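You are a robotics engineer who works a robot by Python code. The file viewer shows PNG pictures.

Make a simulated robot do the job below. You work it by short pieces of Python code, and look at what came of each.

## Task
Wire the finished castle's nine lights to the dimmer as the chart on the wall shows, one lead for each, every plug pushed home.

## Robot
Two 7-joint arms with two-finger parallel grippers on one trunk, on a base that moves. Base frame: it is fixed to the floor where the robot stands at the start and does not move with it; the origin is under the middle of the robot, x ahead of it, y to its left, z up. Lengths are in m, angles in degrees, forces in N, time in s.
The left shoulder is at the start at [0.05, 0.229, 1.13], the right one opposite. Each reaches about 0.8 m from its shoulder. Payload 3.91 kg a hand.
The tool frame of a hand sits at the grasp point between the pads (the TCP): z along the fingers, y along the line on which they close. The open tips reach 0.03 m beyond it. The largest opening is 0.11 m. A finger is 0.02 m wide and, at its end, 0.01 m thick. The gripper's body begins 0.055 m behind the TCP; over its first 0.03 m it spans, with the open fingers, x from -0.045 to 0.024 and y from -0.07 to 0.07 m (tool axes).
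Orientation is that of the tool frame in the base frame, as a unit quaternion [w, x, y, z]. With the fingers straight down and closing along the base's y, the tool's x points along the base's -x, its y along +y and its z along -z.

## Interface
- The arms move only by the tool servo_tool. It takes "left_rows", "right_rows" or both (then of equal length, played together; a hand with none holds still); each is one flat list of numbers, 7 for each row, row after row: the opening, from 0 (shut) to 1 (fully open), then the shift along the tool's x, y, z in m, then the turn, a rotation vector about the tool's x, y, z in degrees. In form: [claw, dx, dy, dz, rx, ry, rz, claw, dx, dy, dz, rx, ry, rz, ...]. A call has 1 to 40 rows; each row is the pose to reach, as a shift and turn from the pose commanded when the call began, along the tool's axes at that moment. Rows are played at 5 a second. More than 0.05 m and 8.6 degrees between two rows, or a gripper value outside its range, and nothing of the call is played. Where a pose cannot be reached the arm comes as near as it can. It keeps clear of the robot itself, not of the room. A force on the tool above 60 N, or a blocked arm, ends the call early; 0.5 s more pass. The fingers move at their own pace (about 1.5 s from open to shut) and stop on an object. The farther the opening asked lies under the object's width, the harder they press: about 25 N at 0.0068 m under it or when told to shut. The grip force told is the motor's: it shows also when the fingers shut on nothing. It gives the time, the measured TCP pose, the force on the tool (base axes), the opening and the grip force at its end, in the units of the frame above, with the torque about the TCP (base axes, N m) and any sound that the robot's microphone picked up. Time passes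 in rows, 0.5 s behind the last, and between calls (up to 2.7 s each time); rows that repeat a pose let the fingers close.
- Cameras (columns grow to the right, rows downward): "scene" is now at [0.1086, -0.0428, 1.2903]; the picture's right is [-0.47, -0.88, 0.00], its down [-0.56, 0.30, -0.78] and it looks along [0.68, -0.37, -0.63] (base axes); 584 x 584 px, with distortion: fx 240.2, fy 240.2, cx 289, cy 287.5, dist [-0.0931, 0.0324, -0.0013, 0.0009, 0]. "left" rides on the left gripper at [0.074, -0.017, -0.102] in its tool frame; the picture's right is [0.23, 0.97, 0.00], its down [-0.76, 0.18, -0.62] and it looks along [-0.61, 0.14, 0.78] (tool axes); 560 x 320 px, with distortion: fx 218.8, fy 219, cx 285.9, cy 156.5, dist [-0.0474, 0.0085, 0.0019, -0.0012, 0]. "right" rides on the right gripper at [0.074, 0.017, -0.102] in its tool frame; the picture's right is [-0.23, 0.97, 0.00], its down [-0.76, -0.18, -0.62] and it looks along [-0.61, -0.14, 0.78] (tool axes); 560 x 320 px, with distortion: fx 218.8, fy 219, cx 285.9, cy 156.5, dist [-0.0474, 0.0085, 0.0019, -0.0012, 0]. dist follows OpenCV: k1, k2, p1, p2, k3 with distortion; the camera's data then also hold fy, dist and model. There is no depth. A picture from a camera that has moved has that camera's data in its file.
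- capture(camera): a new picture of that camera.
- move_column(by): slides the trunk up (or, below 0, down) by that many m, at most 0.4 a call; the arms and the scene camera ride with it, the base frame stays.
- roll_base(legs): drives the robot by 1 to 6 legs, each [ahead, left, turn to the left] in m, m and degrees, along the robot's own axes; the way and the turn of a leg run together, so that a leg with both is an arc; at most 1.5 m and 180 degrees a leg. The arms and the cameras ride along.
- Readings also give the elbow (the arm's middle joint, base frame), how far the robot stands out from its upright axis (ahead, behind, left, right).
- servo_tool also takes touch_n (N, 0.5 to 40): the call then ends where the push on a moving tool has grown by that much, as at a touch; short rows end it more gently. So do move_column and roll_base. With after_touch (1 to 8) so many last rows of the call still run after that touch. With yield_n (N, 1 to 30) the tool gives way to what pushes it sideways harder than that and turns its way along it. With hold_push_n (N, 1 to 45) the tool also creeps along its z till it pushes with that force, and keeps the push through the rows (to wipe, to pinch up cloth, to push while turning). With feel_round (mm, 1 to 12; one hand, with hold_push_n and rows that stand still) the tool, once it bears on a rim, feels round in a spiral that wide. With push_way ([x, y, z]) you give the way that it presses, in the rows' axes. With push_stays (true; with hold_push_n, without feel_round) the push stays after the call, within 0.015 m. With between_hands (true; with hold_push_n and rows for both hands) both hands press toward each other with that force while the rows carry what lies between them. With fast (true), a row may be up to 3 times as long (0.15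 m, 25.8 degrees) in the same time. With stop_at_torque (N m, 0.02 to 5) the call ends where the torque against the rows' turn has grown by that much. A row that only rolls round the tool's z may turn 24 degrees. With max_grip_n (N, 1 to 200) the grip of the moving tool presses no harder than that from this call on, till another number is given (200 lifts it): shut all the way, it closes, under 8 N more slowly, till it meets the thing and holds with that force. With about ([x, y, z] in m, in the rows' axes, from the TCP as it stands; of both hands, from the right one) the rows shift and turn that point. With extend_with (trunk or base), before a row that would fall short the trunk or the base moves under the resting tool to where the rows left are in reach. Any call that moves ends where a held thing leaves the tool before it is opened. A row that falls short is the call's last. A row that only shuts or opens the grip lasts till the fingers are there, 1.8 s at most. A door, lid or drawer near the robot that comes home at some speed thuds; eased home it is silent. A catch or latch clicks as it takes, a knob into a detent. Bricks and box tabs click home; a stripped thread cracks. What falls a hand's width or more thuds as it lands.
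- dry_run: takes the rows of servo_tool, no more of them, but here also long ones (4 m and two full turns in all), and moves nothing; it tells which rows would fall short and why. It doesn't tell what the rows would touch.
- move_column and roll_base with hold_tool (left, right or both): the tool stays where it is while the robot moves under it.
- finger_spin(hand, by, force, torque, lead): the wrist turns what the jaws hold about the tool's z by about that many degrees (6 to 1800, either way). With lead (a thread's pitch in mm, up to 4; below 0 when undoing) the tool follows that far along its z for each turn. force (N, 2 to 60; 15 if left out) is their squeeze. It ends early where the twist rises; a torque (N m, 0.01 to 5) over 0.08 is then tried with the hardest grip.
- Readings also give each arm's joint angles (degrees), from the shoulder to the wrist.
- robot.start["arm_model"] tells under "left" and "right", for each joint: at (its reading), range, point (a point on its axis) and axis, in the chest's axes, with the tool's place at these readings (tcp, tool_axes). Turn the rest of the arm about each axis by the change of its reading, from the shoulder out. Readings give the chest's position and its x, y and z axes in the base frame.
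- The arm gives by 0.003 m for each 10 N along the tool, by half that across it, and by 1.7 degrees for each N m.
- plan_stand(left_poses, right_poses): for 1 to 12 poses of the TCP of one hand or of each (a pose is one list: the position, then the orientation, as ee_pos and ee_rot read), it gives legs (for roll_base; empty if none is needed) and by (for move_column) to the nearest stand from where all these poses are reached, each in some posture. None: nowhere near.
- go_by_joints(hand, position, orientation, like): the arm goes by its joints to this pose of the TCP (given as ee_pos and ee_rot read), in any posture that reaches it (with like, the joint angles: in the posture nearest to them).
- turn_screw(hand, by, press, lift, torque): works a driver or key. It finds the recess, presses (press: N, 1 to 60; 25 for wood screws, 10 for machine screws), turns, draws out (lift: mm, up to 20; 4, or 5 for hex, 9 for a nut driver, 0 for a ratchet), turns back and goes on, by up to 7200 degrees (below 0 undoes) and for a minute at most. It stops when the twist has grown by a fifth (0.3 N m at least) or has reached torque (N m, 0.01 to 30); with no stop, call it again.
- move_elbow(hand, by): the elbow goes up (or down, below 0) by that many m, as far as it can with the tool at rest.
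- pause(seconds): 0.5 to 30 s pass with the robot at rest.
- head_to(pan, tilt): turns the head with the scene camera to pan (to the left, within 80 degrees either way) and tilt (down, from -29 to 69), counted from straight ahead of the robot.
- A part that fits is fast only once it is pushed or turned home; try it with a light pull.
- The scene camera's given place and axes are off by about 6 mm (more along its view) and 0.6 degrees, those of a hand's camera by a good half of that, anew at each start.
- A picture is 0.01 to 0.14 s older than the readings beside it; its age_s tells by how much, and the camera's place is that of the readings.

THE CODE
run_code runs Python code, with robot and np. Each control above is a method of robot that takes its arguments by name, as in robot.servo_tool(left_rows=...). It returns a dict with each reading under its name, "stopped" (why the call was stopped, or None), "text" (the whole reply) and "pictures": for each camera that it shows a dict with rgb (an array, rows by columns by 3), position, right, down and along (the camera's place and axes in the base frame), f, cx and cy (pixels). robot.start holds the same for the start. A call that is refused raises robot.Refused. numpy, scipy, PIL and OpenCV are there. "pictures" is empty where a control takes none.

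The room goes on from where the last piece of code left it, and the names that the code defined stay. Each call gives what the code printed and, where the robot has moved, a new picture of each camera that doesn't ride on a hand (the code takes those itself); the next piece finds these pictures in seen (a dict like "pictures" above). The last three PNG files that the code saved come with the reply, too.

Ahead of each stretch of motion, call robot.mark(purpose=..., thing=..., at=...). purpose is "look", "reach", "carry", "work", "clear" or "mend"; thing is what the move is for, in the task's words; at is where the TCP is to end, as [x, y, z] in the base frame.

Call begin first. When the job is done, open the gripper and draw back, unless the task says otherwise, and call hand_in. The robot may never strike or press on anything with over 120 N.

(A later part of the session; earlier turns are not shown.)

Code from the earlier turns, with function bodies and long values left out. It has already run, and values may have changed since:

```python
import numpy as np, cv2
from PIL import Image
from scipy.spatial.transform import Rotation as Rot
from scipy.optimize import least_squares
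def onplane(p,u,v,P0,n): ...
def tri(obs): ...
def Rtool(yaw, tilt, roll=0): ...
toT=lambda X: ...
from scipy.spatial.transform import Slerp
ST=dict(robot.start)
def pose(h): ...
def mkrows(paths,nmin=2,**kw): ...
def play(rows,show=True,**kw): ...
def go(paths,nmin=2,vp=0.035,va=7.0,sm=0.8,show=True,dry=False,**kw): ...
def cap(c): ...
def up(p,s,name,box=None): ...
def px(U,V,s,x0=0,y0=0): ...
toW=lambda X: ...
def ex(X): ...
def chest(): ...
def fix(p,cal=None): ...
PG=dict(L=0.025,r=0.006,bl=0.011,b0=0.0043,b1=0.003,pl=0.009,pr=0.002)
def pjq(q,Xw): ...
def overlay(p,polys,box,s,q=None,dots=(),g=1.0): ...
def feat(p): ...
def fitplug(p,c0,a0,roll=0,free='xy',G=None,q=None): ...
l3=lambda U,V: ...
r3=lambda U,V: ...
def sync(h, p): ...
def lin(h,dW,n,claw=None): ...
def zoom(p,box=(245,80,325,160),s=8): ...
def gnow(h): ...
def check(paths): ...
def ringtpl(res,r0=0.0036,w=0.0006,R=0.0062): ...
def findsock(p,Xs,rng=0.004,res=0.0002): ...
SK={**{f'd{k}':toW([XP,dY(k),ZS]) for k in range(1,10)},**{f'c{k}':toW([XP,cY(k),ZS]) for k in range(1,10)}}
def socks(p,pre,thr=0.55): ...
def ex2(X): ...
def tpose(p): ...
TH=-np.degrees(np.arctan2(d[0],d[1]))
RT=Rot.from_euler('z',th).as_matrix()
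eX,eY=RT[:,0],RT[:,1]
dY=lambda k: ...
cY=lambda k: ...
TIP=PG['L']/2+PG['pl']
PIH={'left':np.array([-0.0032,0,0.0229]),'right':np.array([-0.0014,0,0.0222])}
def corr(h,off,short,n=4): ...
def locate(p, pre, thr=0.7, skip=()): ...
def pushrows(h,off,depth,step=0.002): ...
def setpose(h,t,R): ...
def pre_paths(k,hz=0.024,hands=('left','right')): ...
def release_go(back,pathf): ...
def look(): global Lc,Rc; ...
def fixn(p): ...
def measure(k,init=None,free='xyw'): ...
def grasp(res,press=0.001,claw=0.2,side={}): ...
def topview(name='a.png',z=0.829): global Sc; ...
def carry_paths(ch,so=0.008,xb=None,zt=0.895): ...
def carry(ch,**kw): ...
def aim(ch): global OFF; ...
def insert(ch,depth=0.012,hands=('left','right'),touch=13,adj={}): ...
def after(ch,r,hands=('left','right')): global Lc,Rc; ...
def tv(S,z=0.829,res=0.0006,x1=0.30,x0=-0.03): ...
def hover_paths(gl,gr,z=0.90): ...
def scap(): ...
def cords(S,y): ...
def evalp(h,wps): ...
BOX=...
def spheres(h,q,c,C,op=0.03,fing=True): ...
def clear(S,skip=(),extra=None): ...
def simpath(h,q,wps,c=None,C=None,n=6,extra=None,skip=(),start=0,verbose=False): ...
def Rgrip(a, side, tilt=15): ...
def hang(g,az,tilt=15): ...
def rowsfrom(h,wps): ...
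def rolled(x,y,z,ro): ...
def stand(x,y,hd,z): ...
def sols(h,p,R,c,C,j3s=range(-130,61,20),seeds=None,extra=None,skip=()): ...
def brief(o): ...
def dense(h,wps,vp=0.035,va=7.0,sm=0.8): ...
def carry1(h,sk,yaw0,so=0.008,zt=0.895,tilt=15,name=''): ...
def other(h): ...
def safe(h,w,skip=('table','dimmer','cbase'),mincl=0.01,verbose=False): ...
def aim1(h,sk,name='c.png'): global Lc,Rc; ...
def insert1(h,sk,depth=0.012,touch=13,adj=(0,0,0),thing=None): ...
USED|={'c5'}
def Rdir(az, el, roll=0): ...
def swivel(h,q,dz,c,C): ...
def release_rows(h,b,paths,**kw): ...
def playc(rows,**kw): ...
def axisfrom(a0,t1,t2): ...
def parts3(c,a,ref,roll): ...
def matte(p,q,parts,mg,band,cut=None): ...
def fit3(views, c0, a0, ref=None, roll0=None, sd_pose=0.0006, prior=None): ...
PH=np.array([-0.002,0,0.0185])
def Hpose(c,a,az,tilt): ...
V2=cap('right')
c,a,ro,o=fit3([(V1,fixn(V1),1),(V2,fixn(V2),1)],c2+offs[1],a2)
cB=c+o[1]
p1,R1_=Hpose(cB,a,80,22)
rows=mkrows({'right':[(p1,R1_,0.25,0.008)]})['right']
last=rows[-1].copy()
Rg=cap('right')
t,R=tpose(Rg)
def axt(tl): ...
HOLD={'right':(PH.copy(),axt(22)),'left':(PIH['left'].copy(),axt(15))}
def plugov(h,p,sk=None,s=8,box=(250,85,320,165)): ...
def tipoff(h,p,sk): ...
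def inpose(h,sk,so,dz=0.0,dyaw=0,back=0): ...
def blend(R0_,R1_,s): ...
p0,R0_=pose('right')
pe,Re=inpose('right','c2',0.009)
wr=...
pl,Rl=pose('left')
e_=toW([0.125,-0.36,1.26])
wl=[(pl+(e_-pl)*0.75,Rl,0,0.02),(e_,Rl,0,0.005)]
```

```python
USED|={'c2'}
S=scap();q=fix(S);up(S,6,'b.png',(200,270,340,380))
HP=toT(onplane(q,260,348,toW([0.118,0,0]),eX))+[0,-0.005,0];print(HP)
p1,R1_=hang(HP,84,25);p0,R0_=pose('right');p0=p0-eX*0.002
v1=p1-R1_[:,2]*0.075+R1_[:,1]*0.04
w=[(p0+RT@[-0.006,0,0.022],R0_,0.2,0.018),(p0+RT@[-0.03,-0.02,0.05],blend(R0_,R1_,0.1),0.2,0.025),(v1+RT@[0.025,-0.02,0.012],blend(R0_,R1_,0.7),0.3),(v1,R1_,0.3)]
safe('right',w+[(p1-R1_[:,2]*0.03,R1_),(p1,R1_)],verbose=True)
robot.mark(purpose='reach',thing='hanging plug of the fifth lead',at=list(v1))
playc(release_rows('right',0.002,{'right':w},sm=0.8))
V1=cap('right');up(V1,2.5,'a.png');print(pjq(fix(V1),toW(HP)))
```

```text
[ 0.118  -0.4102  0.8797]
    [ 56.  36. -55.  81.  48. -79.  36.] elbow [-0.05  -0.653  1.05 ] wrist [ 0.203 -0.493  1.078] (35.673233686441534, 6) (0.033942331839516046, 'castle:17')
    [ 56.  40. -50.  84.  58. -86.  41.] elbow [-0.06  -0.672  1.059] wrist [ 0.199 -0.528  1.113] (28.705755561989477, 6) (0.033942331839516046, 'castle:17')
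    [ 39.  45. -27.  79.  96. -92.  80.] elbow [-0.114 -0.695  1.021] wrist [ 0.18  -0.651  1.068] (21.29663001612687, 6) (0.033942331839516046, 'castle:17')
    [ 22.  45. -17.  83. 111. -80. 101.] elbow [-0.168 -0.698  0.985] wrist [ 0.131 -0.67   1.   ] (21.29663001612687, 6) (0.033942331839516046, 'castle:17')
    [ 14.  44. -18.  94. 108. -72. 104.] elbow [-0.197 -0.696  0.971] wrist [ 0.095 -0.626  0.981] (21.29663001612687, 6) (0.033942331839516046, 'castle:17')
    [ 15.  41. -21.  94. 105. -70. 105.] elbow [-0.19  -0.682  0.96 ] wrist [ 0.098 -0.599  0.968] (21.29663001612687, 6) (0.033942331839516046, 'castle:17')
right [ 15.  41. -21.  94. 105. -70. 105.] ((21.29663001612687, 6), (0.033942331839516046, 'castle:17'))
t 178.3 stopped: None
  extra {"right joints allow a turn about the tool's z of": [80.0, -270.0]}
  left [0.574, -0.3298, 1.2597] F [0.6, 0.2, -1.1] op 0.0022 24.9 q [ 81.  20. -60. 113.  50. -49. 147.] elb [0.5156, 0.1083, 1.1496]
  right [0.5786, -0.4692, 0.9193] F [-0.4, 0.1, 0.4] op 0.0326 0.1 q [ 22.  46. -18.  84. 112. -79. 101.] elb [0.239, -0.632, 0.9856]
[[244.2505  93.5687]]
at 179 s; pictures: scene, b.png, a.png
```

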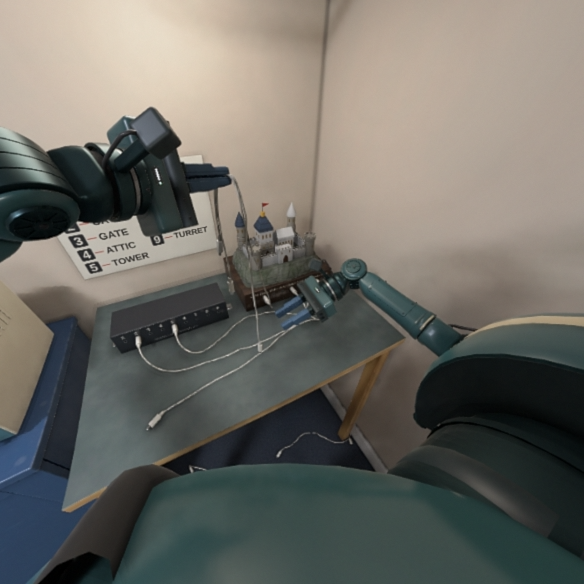

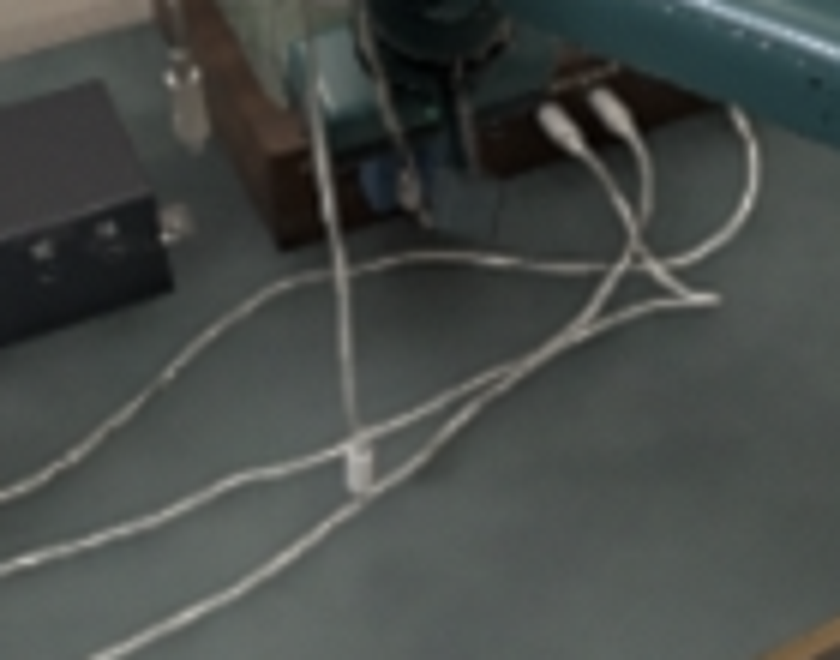

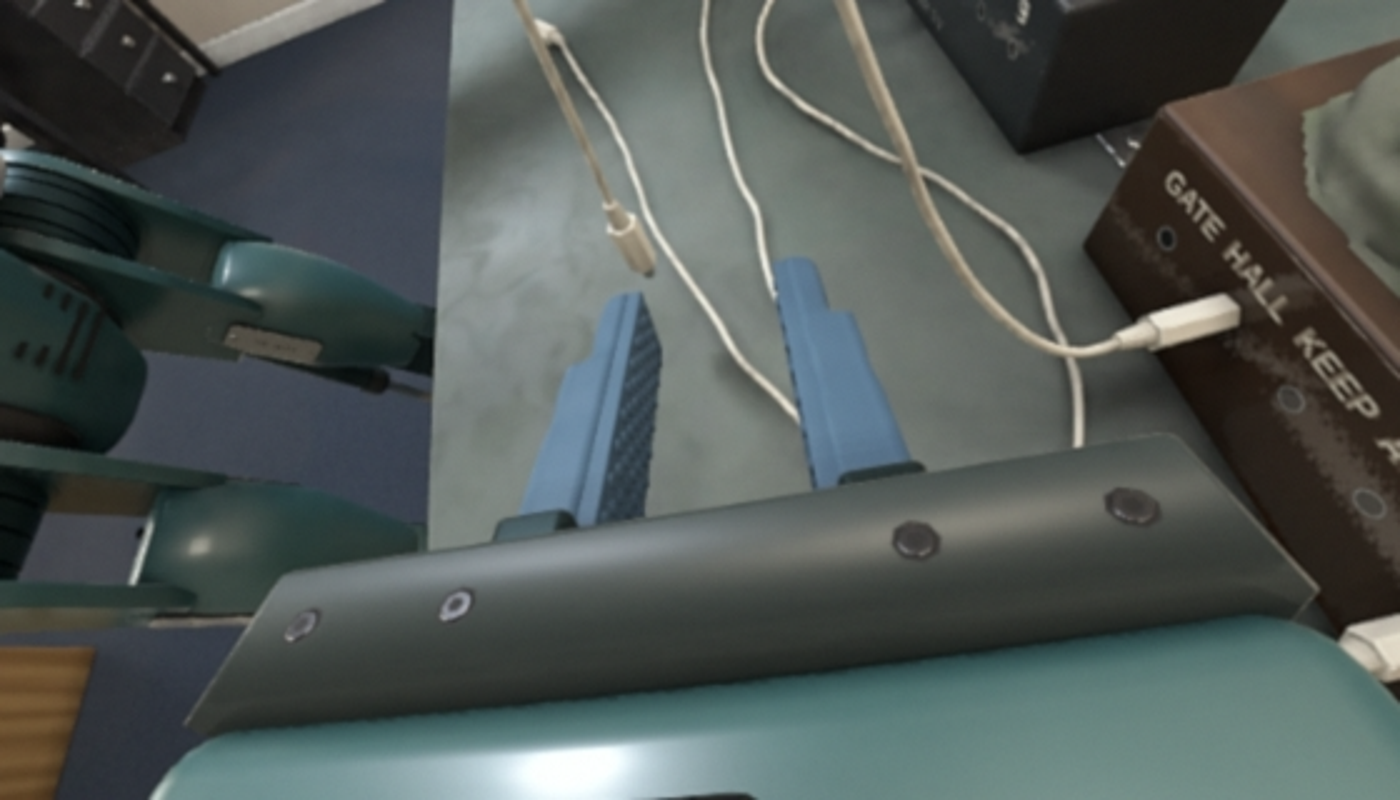

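```python
def Hstep(h,V1,c0,az,tilt,a0=(0,0,-1.),views=(),so=0.024,thing=''):
    c1,a1,ro,o=fit3([(V1,fixn(V1),1)]+list(views),c0,np.array(a0),prior=lambda c,a:np.r_[(c-c0)/0.004*0.35,(a-a0)/0.1*0.35])
    p1,R1_=Hpose(c1+o[0],a1,az,tilt);setpose(h,*tpose(V1));p0,_=pose(h);lat=(p0-p1)@R1_[:,1]
    w=[(p1-R1_[:,2]*(so+0.026)+R1_[:,1]*lat*0.2,R1_,0.3,0.02),(p1-R1_[:,2]*so,R1_,0.3,0.012)];safe(h,w+[(p1,R1_)],skip=('dimmer','cbase'),mincl=0.005)
    robot.mark(purpose='reach',thing=thing,at=list(p1))
    go({h:w},sm=0.5);V2=cap(h);up(V2,2.5,'a.png')
    c2,a2,ro,o=fit3([(V1,fixn(V1),1),(V2,fixn(V2),1)],c1,a1)
    return V2,c2+o[1],a2
V1=cap('right');S=scap();print(locate(V1,'c',0.7,skip=USED))
c0,e=tri([(fixn(V1),*px(634,248,2.5)),(fix(S),262,348)]);print(toT(c0),e)
V2,cA,aA=Hstep('right',V1,c0,82,25,thing='hanging plug of the fifth lead')
```

```text
(['c1'], array([0.6, 2.3, 2.5]), np.float64(0.05882643727906611))
[ 0.1223 -0.4096  0.8722] [0.0022, 0.0022]
fit [ 0.1225 -0.403   0.8653] axis [ 0.019  0.015 -1.   ] roll 18 cost 3.04 offs [[0.0, 0.1, -0.1]]
right [ 14.  40. -21.  94. 104. -66. 104.] ((37.53170107990914, 6), (0.03176265775520616, 'table:14'))
t 184.2 stopped: None
  extra {"right joints allow a turn about the tool's z of": [80.0, -270.0]}
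  left [0.574, -0.3298, 1.2596] F [-0.4, -0.1, -1.2] op 0.0022 24.9 q [ 81.  20. -60. 113.  50. -49. 147.] elb [0.5156, 0.1083, 1.1496]
  right [0.5547, -0.41, 0.8833] F [-0.1, -0.8, 0.5] op 0.0326 0.1 q [ 13.  43. -20.  94. 108. -67. 102.] elb [0.2132, -0.6208, 0.9626]
fit [ 0.1223 -0.3991  0.8576] axis [ 0.039 -0.048 -0.998] roll 16 cost 9.1 offs [[-1.1, 2.4, 1.0], [1.1, -2.3, -1.0]]
at 185 s; pictures: scene, a.png, c.png
```

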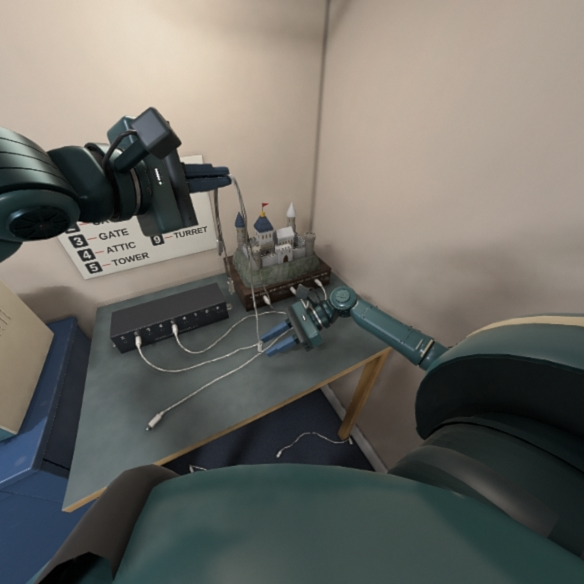

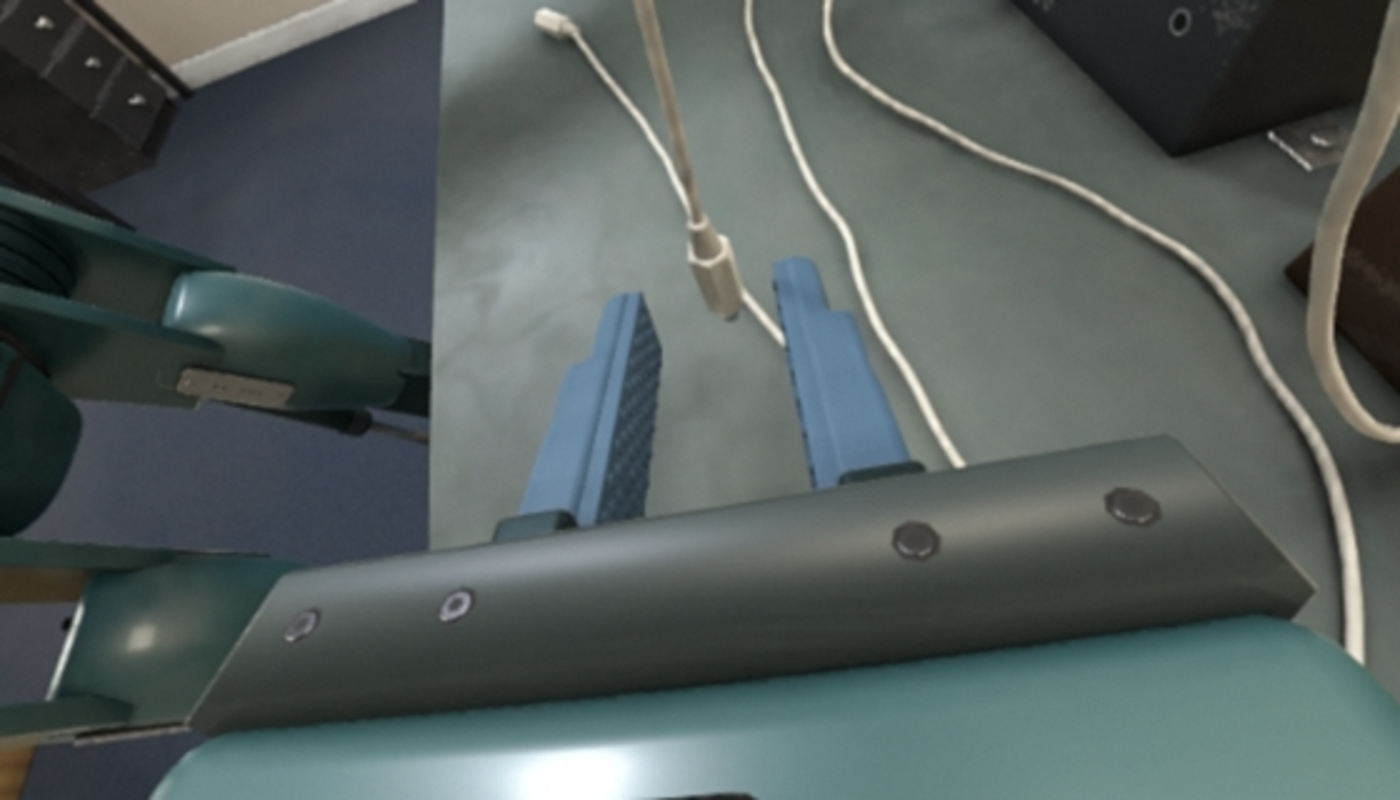

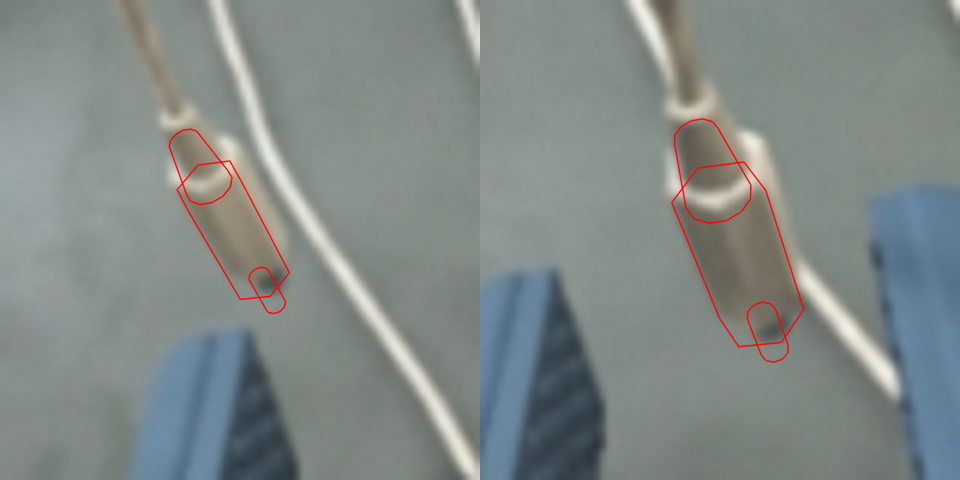

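```python
V1.pop('nz',None)
def zc(p,c,hw=30,s=12):
    box=(c[0]-hw,c[1]-hw,c[0]+hw,c[1]+hw);im=p['rgb'][box[1]:box[3],box[0]:box[2]].astype(float)
    lo,hi=np.percentile(im,0.5),np.percentile(im,99.8);im=np.clip((im-lo)/(hi-lo),0,1)*255
    return np.array(Image.fromarray(im.astype('u1')).resize((2*hw*s,2*hw*s),Image.BICUBIC))
Image.fromarray(np.hstack([zc(V1,(253,96)),zc(V2,(285,108))])).save('a.png')
S=scap();t,R=tpose(V2);Image.fromarray(overlay(S,[],(240,320,310,375),14,dots=[t+R@[x,y*ST['right_opening']/2,0.0252] for x in(-0.0092,0.0092) for y in(-1,1)])).save('b.png')
```

```text
at 188 s; pictures: a.png, b.png
```

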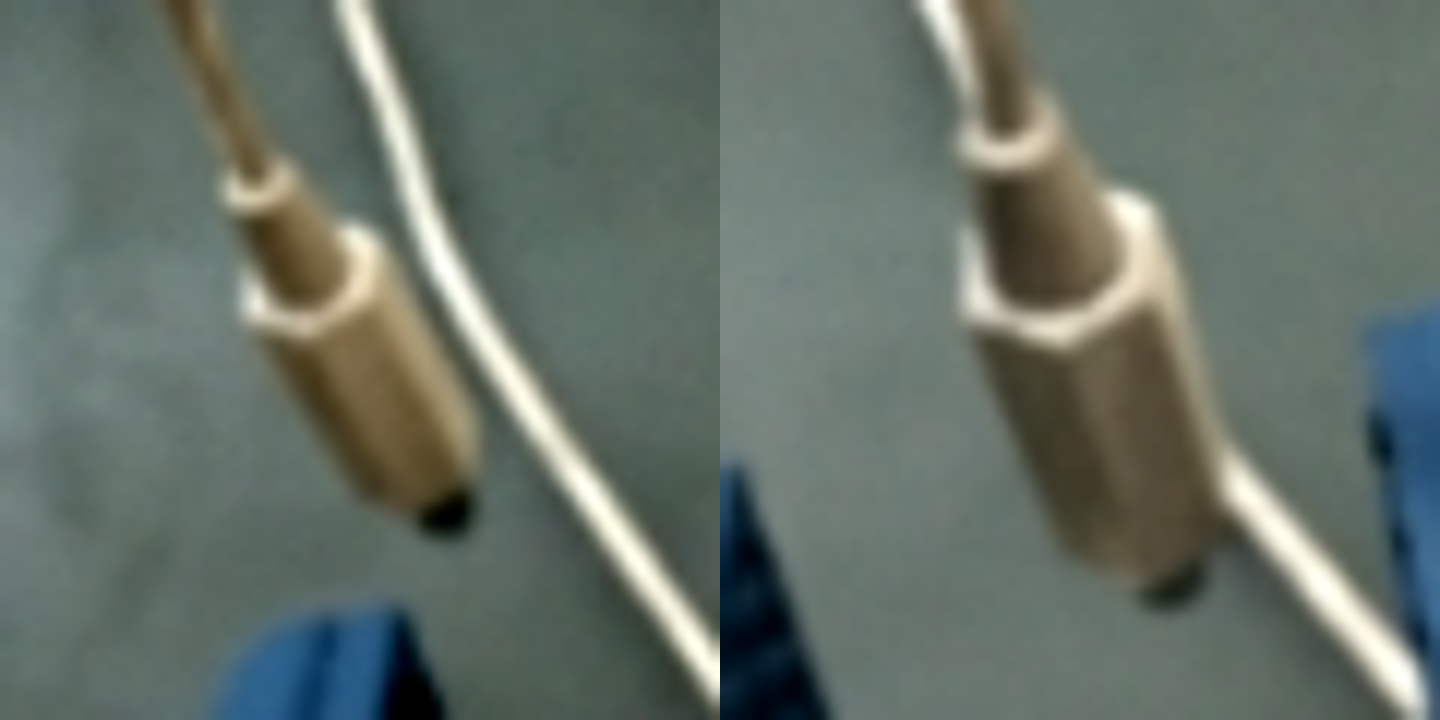

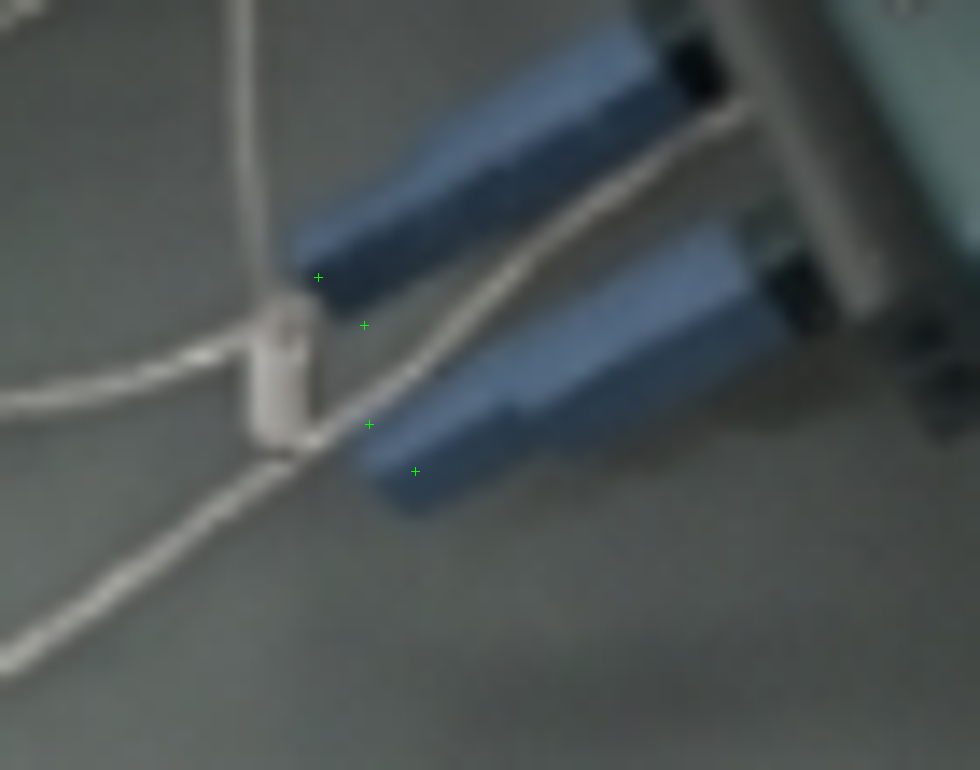

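```python
def kpmodel(c,a,ref,roll,key):
    s=ref-a*(ref@a);s/=np.linalg.norm(s);u=np.cross(a,s);h=PG['L']/2
    if key=='boot': return c-a*(h+PG['bl'])
    if key=='tip': return c+a*(h+PG['pl']-0.0007)
    if key=='c': return c
    t=roll+key[1]*np.pi/3;return c+a*h*(1 if key[0]=='f' else -1)+(PG['r']+0.0002)*(np.cos(t)*s+np.sin(t)*u)
def fitkp(obs,c0,a0,ref=None,extra=None):
    # obs: (picture, camera, [(key,(u,v))...], sigma px)
    ref=eX if ref is None else ref;best=None;nv=len(obs)
    for sgn in(1,-1):
      for r0_ in np.arange(6)*np.pi/3:
        def f(x):
            c=c0+x[:3]*0.001;a=axisfrom(np.array(a0),x[3]*0.03,x[4]*0.03);r=[]
            for i,(p,q,kp,sg) in enumerate(obs):
                o=x[6+3*i:9+3*i]*0.001
                r.append(((pjq(q,[kpmodel(c+o,a,ref,x[5],k if isinstance(k,str) else (k[0],sgn*k[1])) for k,_ in kp])-np.array([u for _,u in kp]))/sg).ravel());r.append(o/0.0007)
            return np.concatenate(r)
        s=least_squares(f,np.r_[np.zeros(5),r0_,np.zeros(3*nv)],loss='soft_l1')
        if best is None or s.cost<best.cost: best=s
    x=best.x;c=c0+x[:3]*0.001;a=axisfrom(np.array(a0),x[3]*0.03,x[4]*0.03);offs=x[6:].reshape(-1,3)*0.001
    cov=np.linalg.pinv(best.jac.T@best.jac);print('kp fit',toT(c),'axis',(a@RT).round(3),'cost %.1f'%best.cost,'sd',np.sqrt(np.diag(cov))[:5].round(1),'offs',(offs@RT*1000).round(1).tolist())
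    ims_=[]
    for (p,q,_,_),o in zip(obs,offs):
        u=pjq(q,c)[0].astype(int);hw=40 if p['cam']!='scene' else 20
        ims_.append(overlay(p,parts3(c+o,a,ref,x[5]),(u[0]-hw,u[1]-hw,u[0]+hw,u[1]+hw),240//hw,q=q))
    Image.fromarray(np.hstack(ims_)).save('c.png');return c,a,offs
def K_(c,items,dx=0,hw=30,s=12): return [(k,px(u-dx,v,s,c[0]-hw,c[1]-hw)) for k,(u,v) in items]
k1=K_((253,96),[('boot',(260,183)),(('r',0),(243,322)),(('r',1),(315,341)),(('r',2),(385,292)),(('r',3),(369,228)),(('f',0),(362,492)),('tip',(452,525))])
k2=K_((285,108),[('boot',(1008,132)),(('r',0),(962,315)),(('r',1),(1060,347)),(('r',2),(1158,292)),(('r',3),(1152,200)),(('f',0),(1060,552)),(('f',1),(1135,588)),(('f',2),(1218,535)),('tip',(1178,595))],720)
c,a,o=fitkp([(V1,fixn(V1),k1,0.4),(V2,fixn(V2),k2,0.4),(S,fix(S),[('c',(261.2,347.0))],0.6)],c0,[0,0,-1.])
c_,a_,o_=fitkp([(V1,fixn(V1),k1,0.4),(V2,fixn(V2),k2,0.4)],c0,[0,0,-1.])
```

```text
kp fit [ 0.124  -0.4095  0.8718] axis [ 0.03   0.031 -0.999] cost 15.0 sd [0.5 1.  1.2 0.4 0.3] offs [[0.2, 0.1, 0.2], [-0.2, -0.0, -0.2], [0.0, -0.1, 0.0]]
kp fit [ 0.1239 -0.4087  0.8709] axis [ 0.029  0.025 -0.999] cost 14.8 sd [0.5 1.7 1.9 0.5 0.3] offs [[0.1, 0.1, 0.2], [-0.1, -0.1, -0.2]]
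at 188 s; pictures: c.png
```

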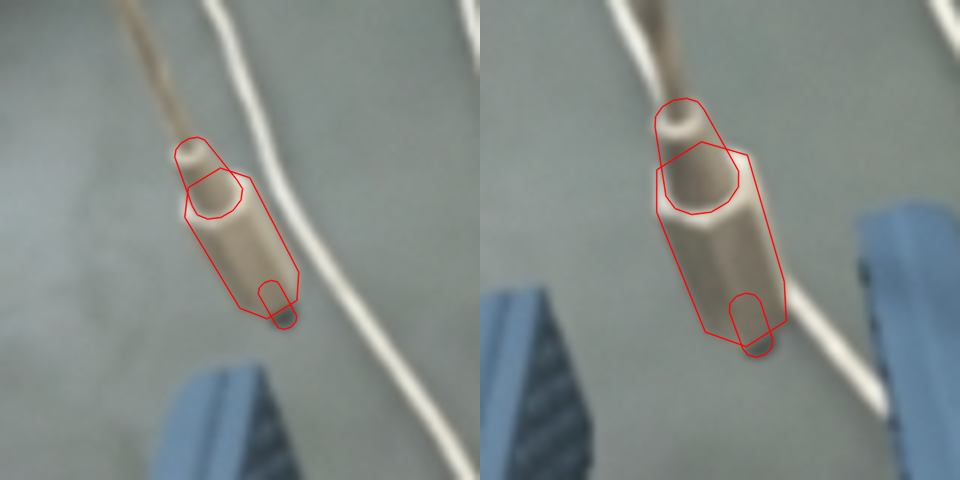

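```python
def Hgrab(h,V2,cH,aH,az,tilt,thing=''):
    p1,R1_=Hpose(cH,aH,az,tilt);setpose(h,*tpose(V2))
    rows=mkrows({h:[(p1,R1_,0.25,0.008)]})[h];last=rows[-1].copy();last[0]=0
    robot.mark(purpose='reach',thing=thing,at=list(p1))
    play({h:np.vstack([rows,rows[-1],last])})
    G=cap(h);t,R=tpose(G);k=(cH-t)@R;print('in hand by kinematics',k,aH@R)
    c_=0.5*(k+PH);c_[1]=0;HOLD[h]=(c_,axt(tilt));setpose(h,t,R)
    Image.fromarray(np.hstack([plugov(h,G),zoom(G,(250,85,320,165))])).save('b.png')
Hgrab('right',V2,0.5*(c+c_)+o[1],a,82,22,'hanging plug of the fifth lead')
assert 0.009<ST['right_opening']<0.012
p0,R0_=pose('right');pe,Re=inpose('right','c4',0.009)
wr=[(p0+(pe-p0)*0.3+[0,0,0.028],blend(R0_,Re,0.35),0),(inpose('right','c4',0.009,0.028,0,0.02)[0],blend(R0_,Re,0.95),0),(*inpose('right','c4',0.013,0.003),0,0.014),(pe,Re,0,0.006)]
pl,Rl=pose('left');e_=toW([0.135,-0.37,1.125]);Rl2=Rdir(-70,30,70)
wl=[(pl+(e_-pl)*0.8,blend(Rl,Rl2,0.8),0,0.02),(e_,Rl2,0,0.004)]
safe('right',wr);safe('left',wl)
c0_,C0_=chest();ql2=simpath('left',ST['left_joint angles'],wl)[0];qr2=simpath('right',ST['right_joint angles'],wr)[0];print(clear(spheres('right',qr2,c0_,C0_),skip=BOX,extra=spheres('left',ql2,c0_,C0_)))
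robot.mark(purpose='carry',thing='plug for ATTIC',at=list(pe))
go({'right':wr,'left':wl},sm=0.7);aim1('right','c4')
```

```text
t 189.4 stopped: None
  extra {'left_mean force': [-0.26, 0.02, -0.51], 'right_mean force': [0.27, 0.1, 0.23], "right joints allow a turn about the tool's z of": [80.0, -270.0]}
  left [0.574, -0.3298, 1.2596] F [-0.9, -0.4, 0.1] op 0.0022 24.4 q [ 81.  20. -60. 113.  50. -49. 147.] elb [0.5156, 0.1083, 1.1496]
  right [0.5616, -0.3938, 0.8802] F [0.0, 0.0, 0.0] op 0.0105 24.6 q [ 13.  40. -20.  92. 109. -67. 100.] elb [0.2167, -0.6072, 0.9526]
in hand by kinematics [-0.0017 -0.      0.019 ] [-0.9253  0.0024  0.3793]
right [ 51.  44. -52.  82.  51. -75.  30.] ((26.266763627145778, 6), (0.04952431762189831, 'wall:2'))
left [ 79.  20. -71. 105.  71. -48. 125.] ((27.492793722166653, 7), (0.08811495938293436, 'oven:2'))
(0.12122027190173094, 'other arm')
t 194.9 stopped: None
  extra {"left joints allow a turn about the tool's z of": [360.0, -80.0], "right joints allow a turn about the tool's z of": [200.0, -210.0]}
  left [0.5812, -0.3381, 1.1257] F [-0.1, -1.0, 0.0] op 0.0022 25.1 q [ 80.  20. -71. 105.  71. -48. 125.] elb [0.5137, 0.1066, 1.1366]
  right [0.6849, -0.5378, 0.8801] F [-0.4, 0.9, -0.3] op 0.0105 24.6 q [ 50.  44. -51.  83.  51. -75.  30.] elb [0.3304, -0.6265, 1.04]
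right (['c1', 'c3', 'c7', 'c9'], array([-0.2,  0.4,  0.1]), np.float64(0.09034411922297636)) off [ 9.8 -1.2  0.1] axis [ 1.    -0.003  0.004] F [-0.5  0.8 -0.3]
at 195 s; pictures: scene, b.png, a.png, c.png
```

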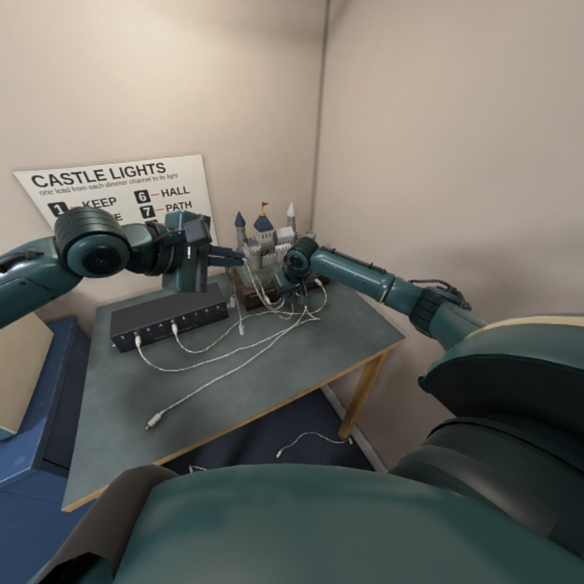

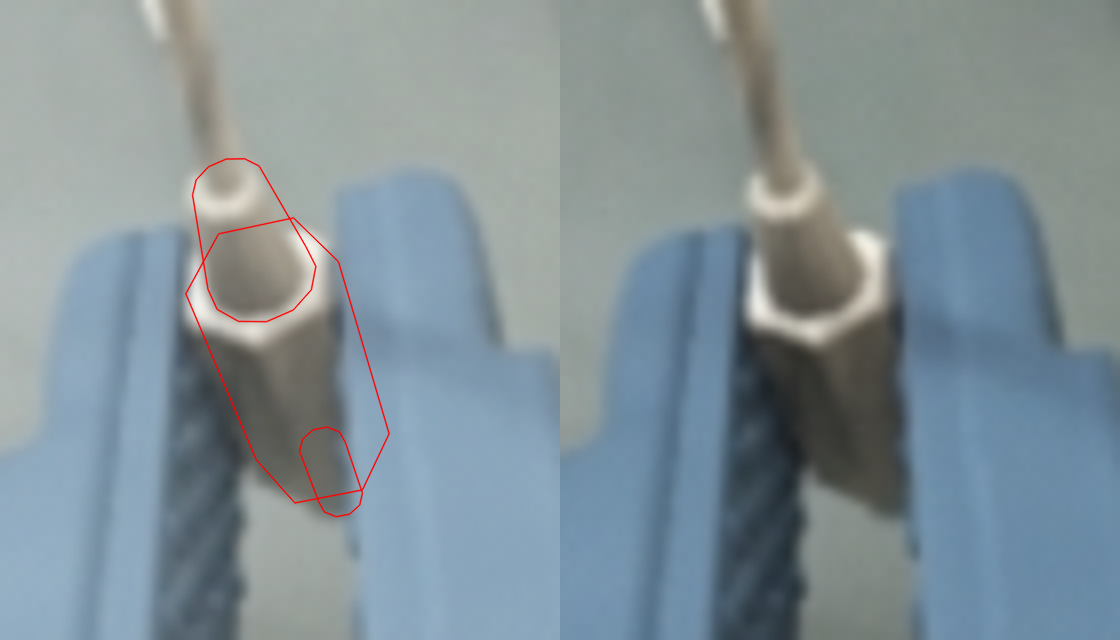

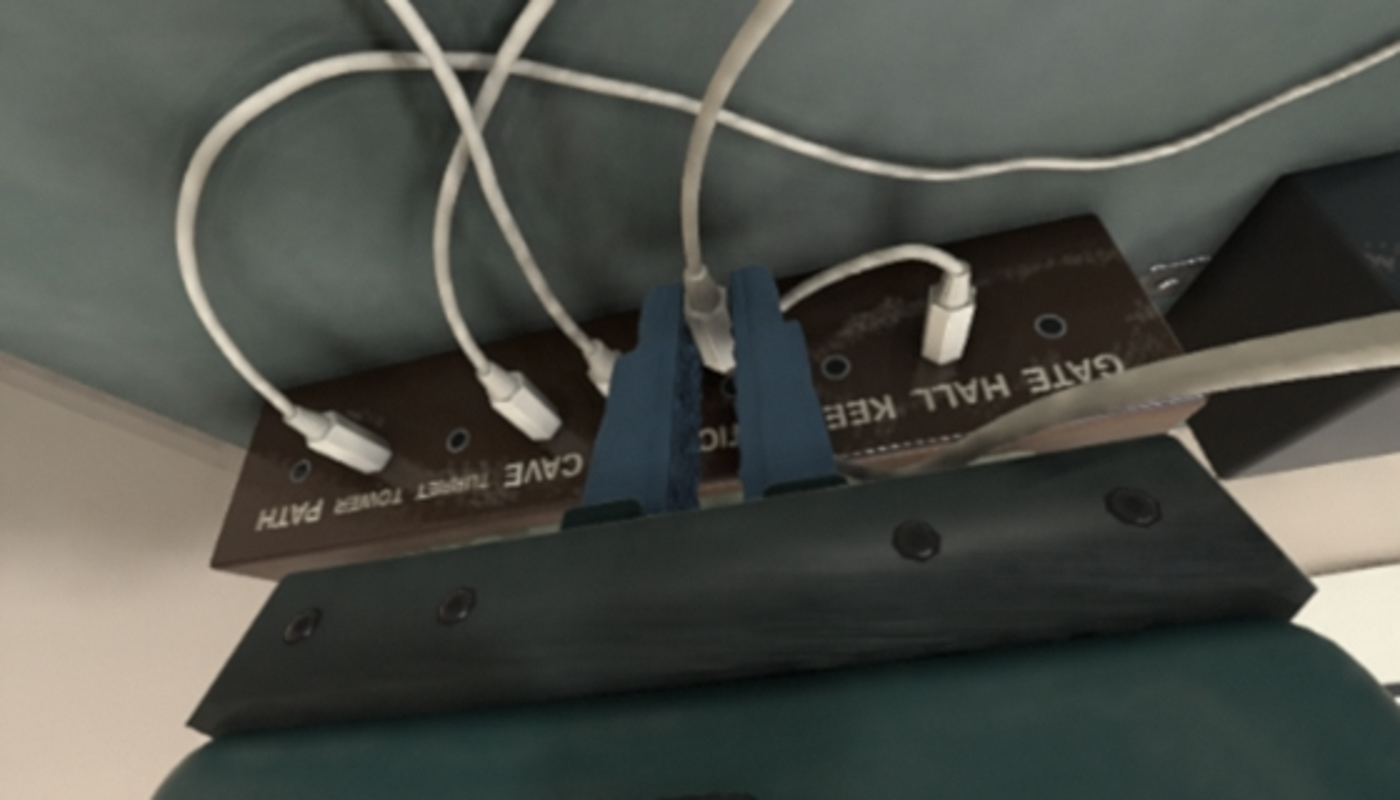

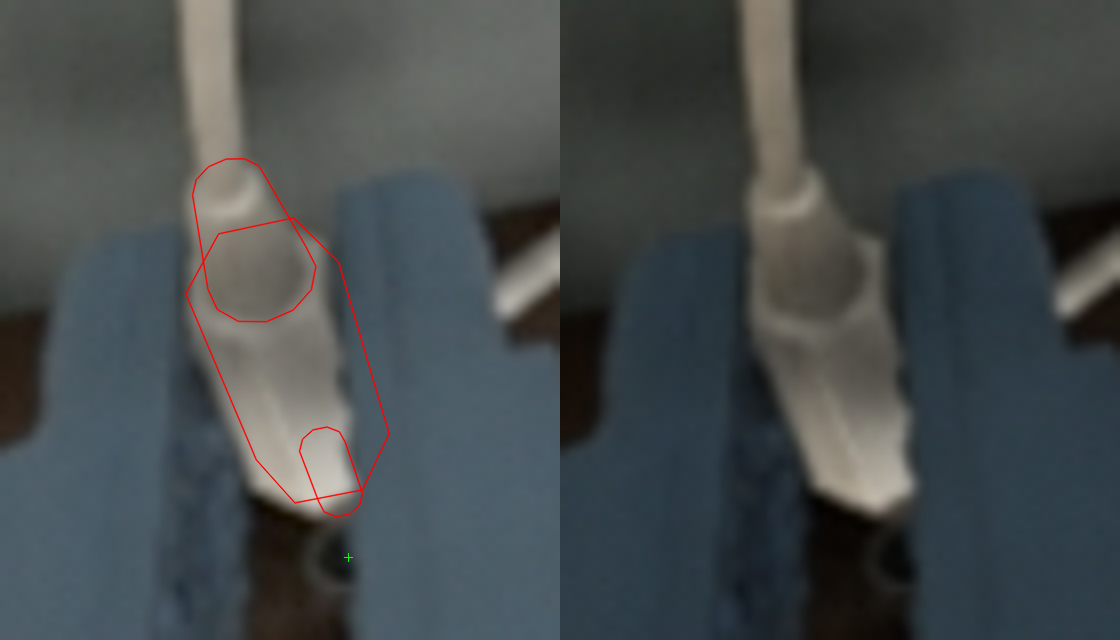

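```python
import time
r=insert1('right','c4',adj=(0,0,0.0005),touch=11,thing='plug of lead 4 into the ATTIC socket')
print(r['stopped'],r.get('heard'))
```

```text
t 198.4 stopped: None
  extra {"right joints allow a turn about the tool's z of": [200.0, -210.0]}
  left [0.5806, -0.3385, 1.1269] F [0.5, -0.4, -0.5] op 0.0022 24.6 q [ 80.  20. -71. 105.  71. -48. 125.] elb [0.5137, 0.1066, 1.1366]
  right [0.7027, -0.5411, 0.8789] F [-8.5, 3.1, -1.0] op 0.0105 24.6 q [ 52.  41. -51.  77.  51. -75.  27.] elb [0.3471, -0.6179, 1.0412]
right (['c1', 'c3', 'c7', 'c9'], array([0.4, 0.5, 0.7]), np.float64(0.05468726966489612)) off [-8.2 -0.4  0.6] axis [ 1.     0.001 -0.006] F [-8.8  2.1 -1. ]
None None
at 199 s; pictures: scene, a.png, c.png
```

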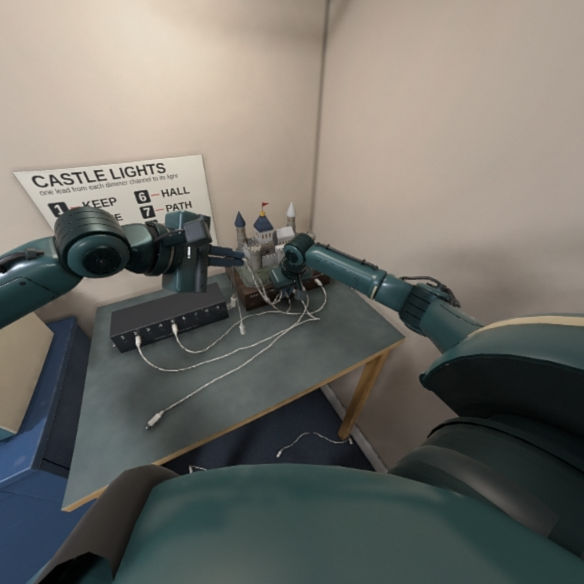

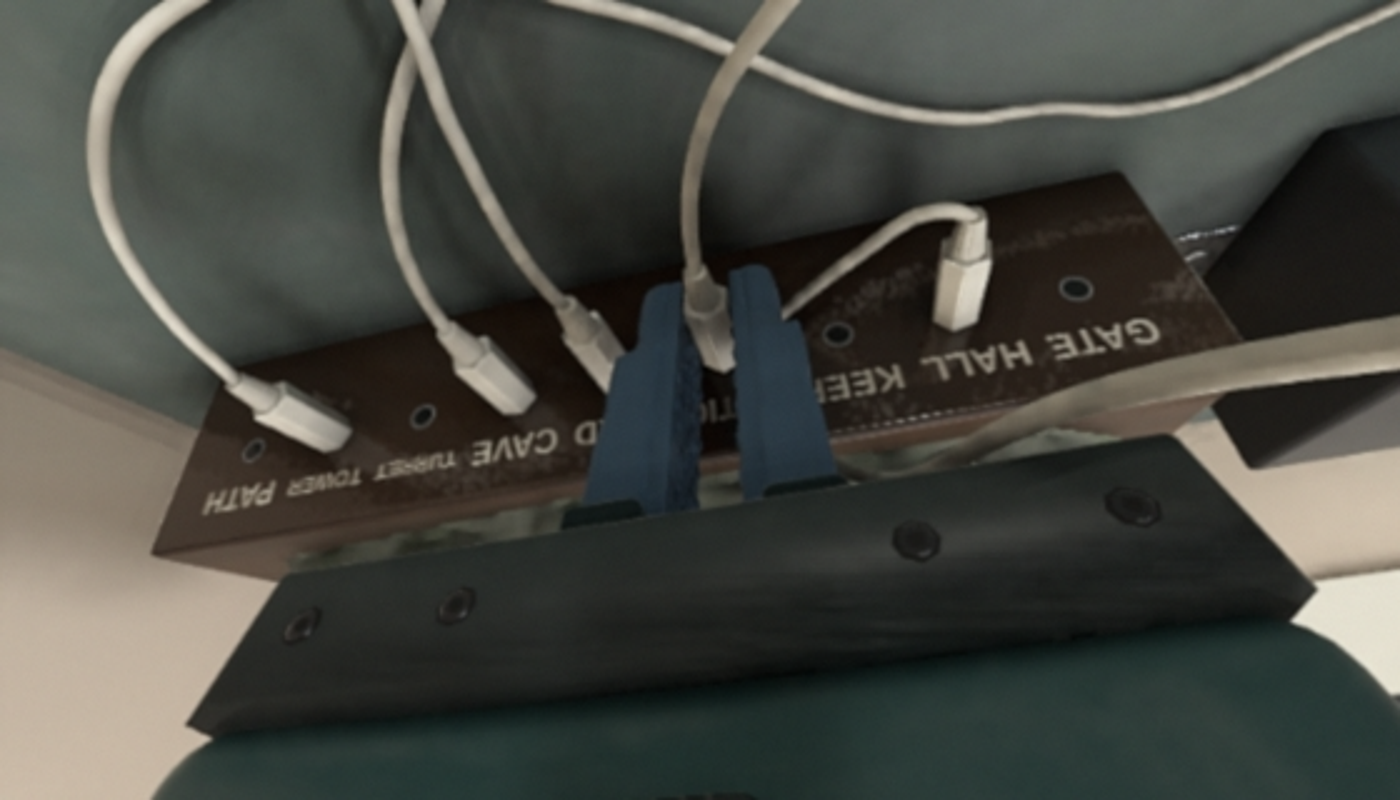

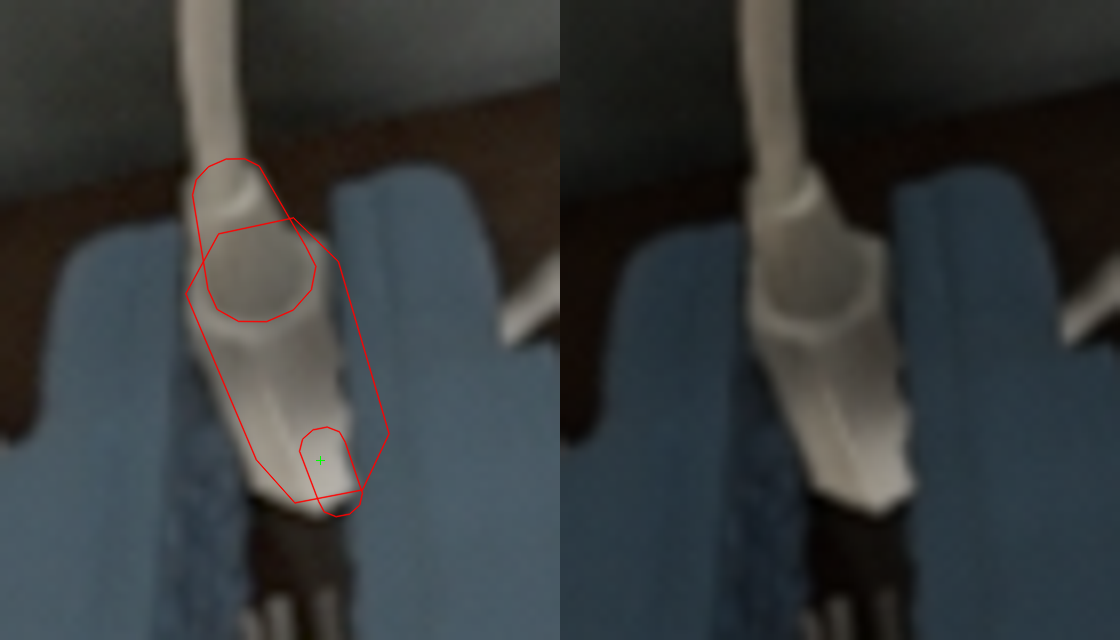

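```python
p,R=pose('right')
robot.mark(purpose='work',thing='plug of lead 4 into the ATTIC socket',at=list(p+eX*0.003))
r=play({'right':lin('right',eX*0.003+RT@[0,-0.0003,0.0003],3)},touch_n=9)
print(r['text'][:600])
aim1('right','c4')
```

```text
t 200.0 stopped: None
  extra {"right joints allow a turn about the tool's z of": [200.0, -210.0]}
  left [0.5802, -0.3383, 1.1271] F [0.2, -0.2, -0.4] op 0.0022 25.2 q [ 80.  20. -71. 105.  71. -48. 125.] elb [0.5137, 0.1066, 1.1366]
  right [0.7034, -0.5416, 0.8794] F [-12.6, 2.4, 0.2] op 0.0105 25.0 q [ 53.  40. -51.  76.  51. -75.  26.] elb [0.3471, -0.6151, 1.0419]
clock: 200.0
left_ee_pos: [0.5802, -0.3383, 1.1271]
left_ee_rot: [-0.027, -0.248, 0.83, -0.5]
left_ft_force: [0.2, -0.2, -0.4]
left_torque: [0.0, 0.01, 0.02]
left_opening: 0.0022
left_finger_force: 25.2
left_joint angles: [79.8, 20.4, -71.4, 104.9, 70.7, -48.2, 124.9]
left_elbow: [0.5137, 0.1066, 1.1366]
right_ee_pos: [0.7034, -0.5416, 0.8794]
right_ee_rot: [0.185, 0.056, 0.981, -0.01]
right_ft_force: [-12.6, 2.4, 0.2]
right_torque: [0.09, 0.26, 0.11]
right_opening: 0.0105
right_finger_force: 25.0
right_joint angles: [52.7, 40.3, -51.4, 76.1, 51.0, -75.0, 26.5]
right_elbow: [0.3471, -0.6151, 1
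right (['c1', 'c3', 'c7', 'c9'], array([-0.3,  1. , -0. ]), np.float64(0.06985134291143424)) off [-8.8 -0.5  0.6] axis [ 1.     0.003 -0.011] F [-12.8   0.9   0.2]
at 200 s; pictures: scene, a.png, c.png
```

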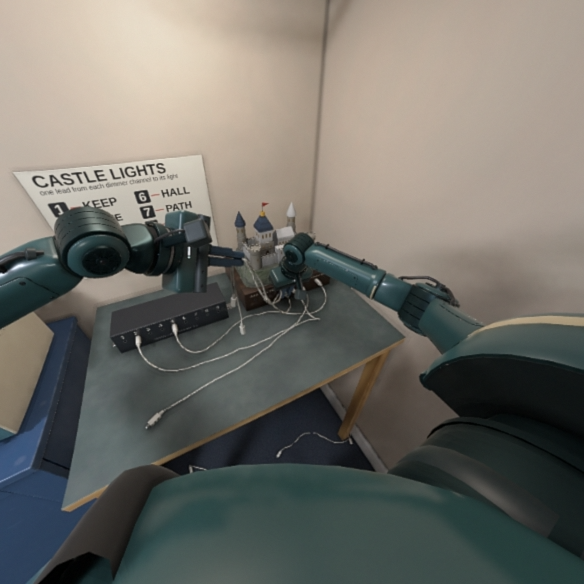

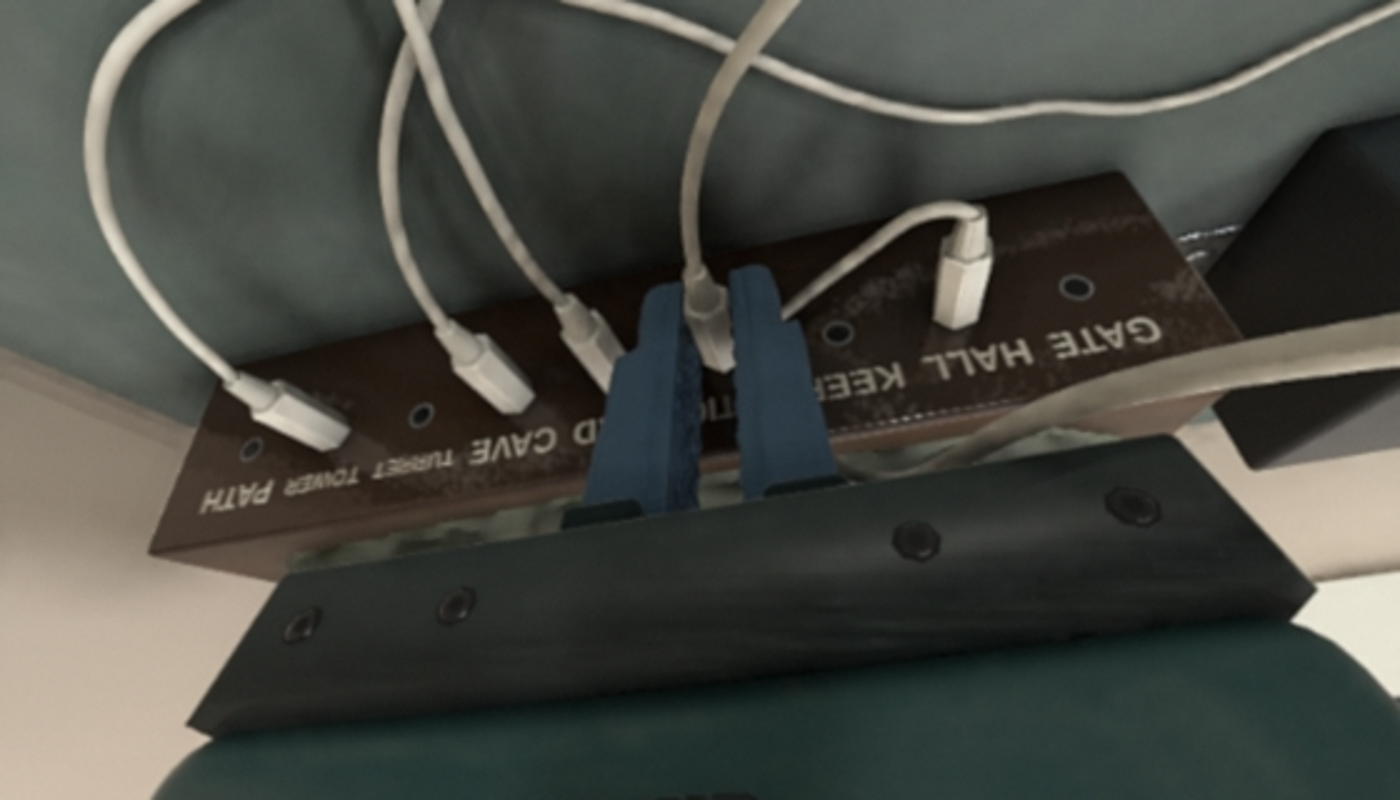

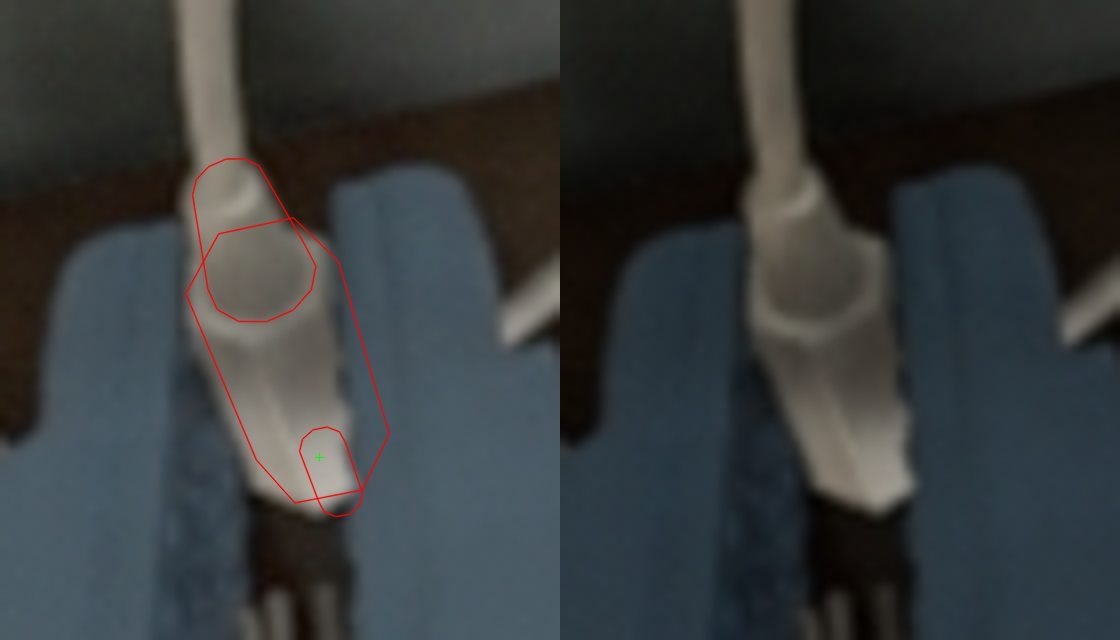

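```python
Lc=cap('left');Sc=cap('scene');Rc=cap('right')
up(Lc,2.5,'a.png');up(Sc,8,'b.png',box=(215,230,345,350));up(Rc,7,'c.png',box=(240,60,420,220))
print(pjq(fixn(Lc),SK['c4']),np.array(ST['right_torque'])@RT,np.array(ST['right_ft_force'])@RT)
```

```text
[[306.5562 106.804 ]] [0.0587 0.2688 0.11  ] [-12.7951   0.8976   0.2   ]
at 204 s; pictures: a.png, b.png, c.png
```

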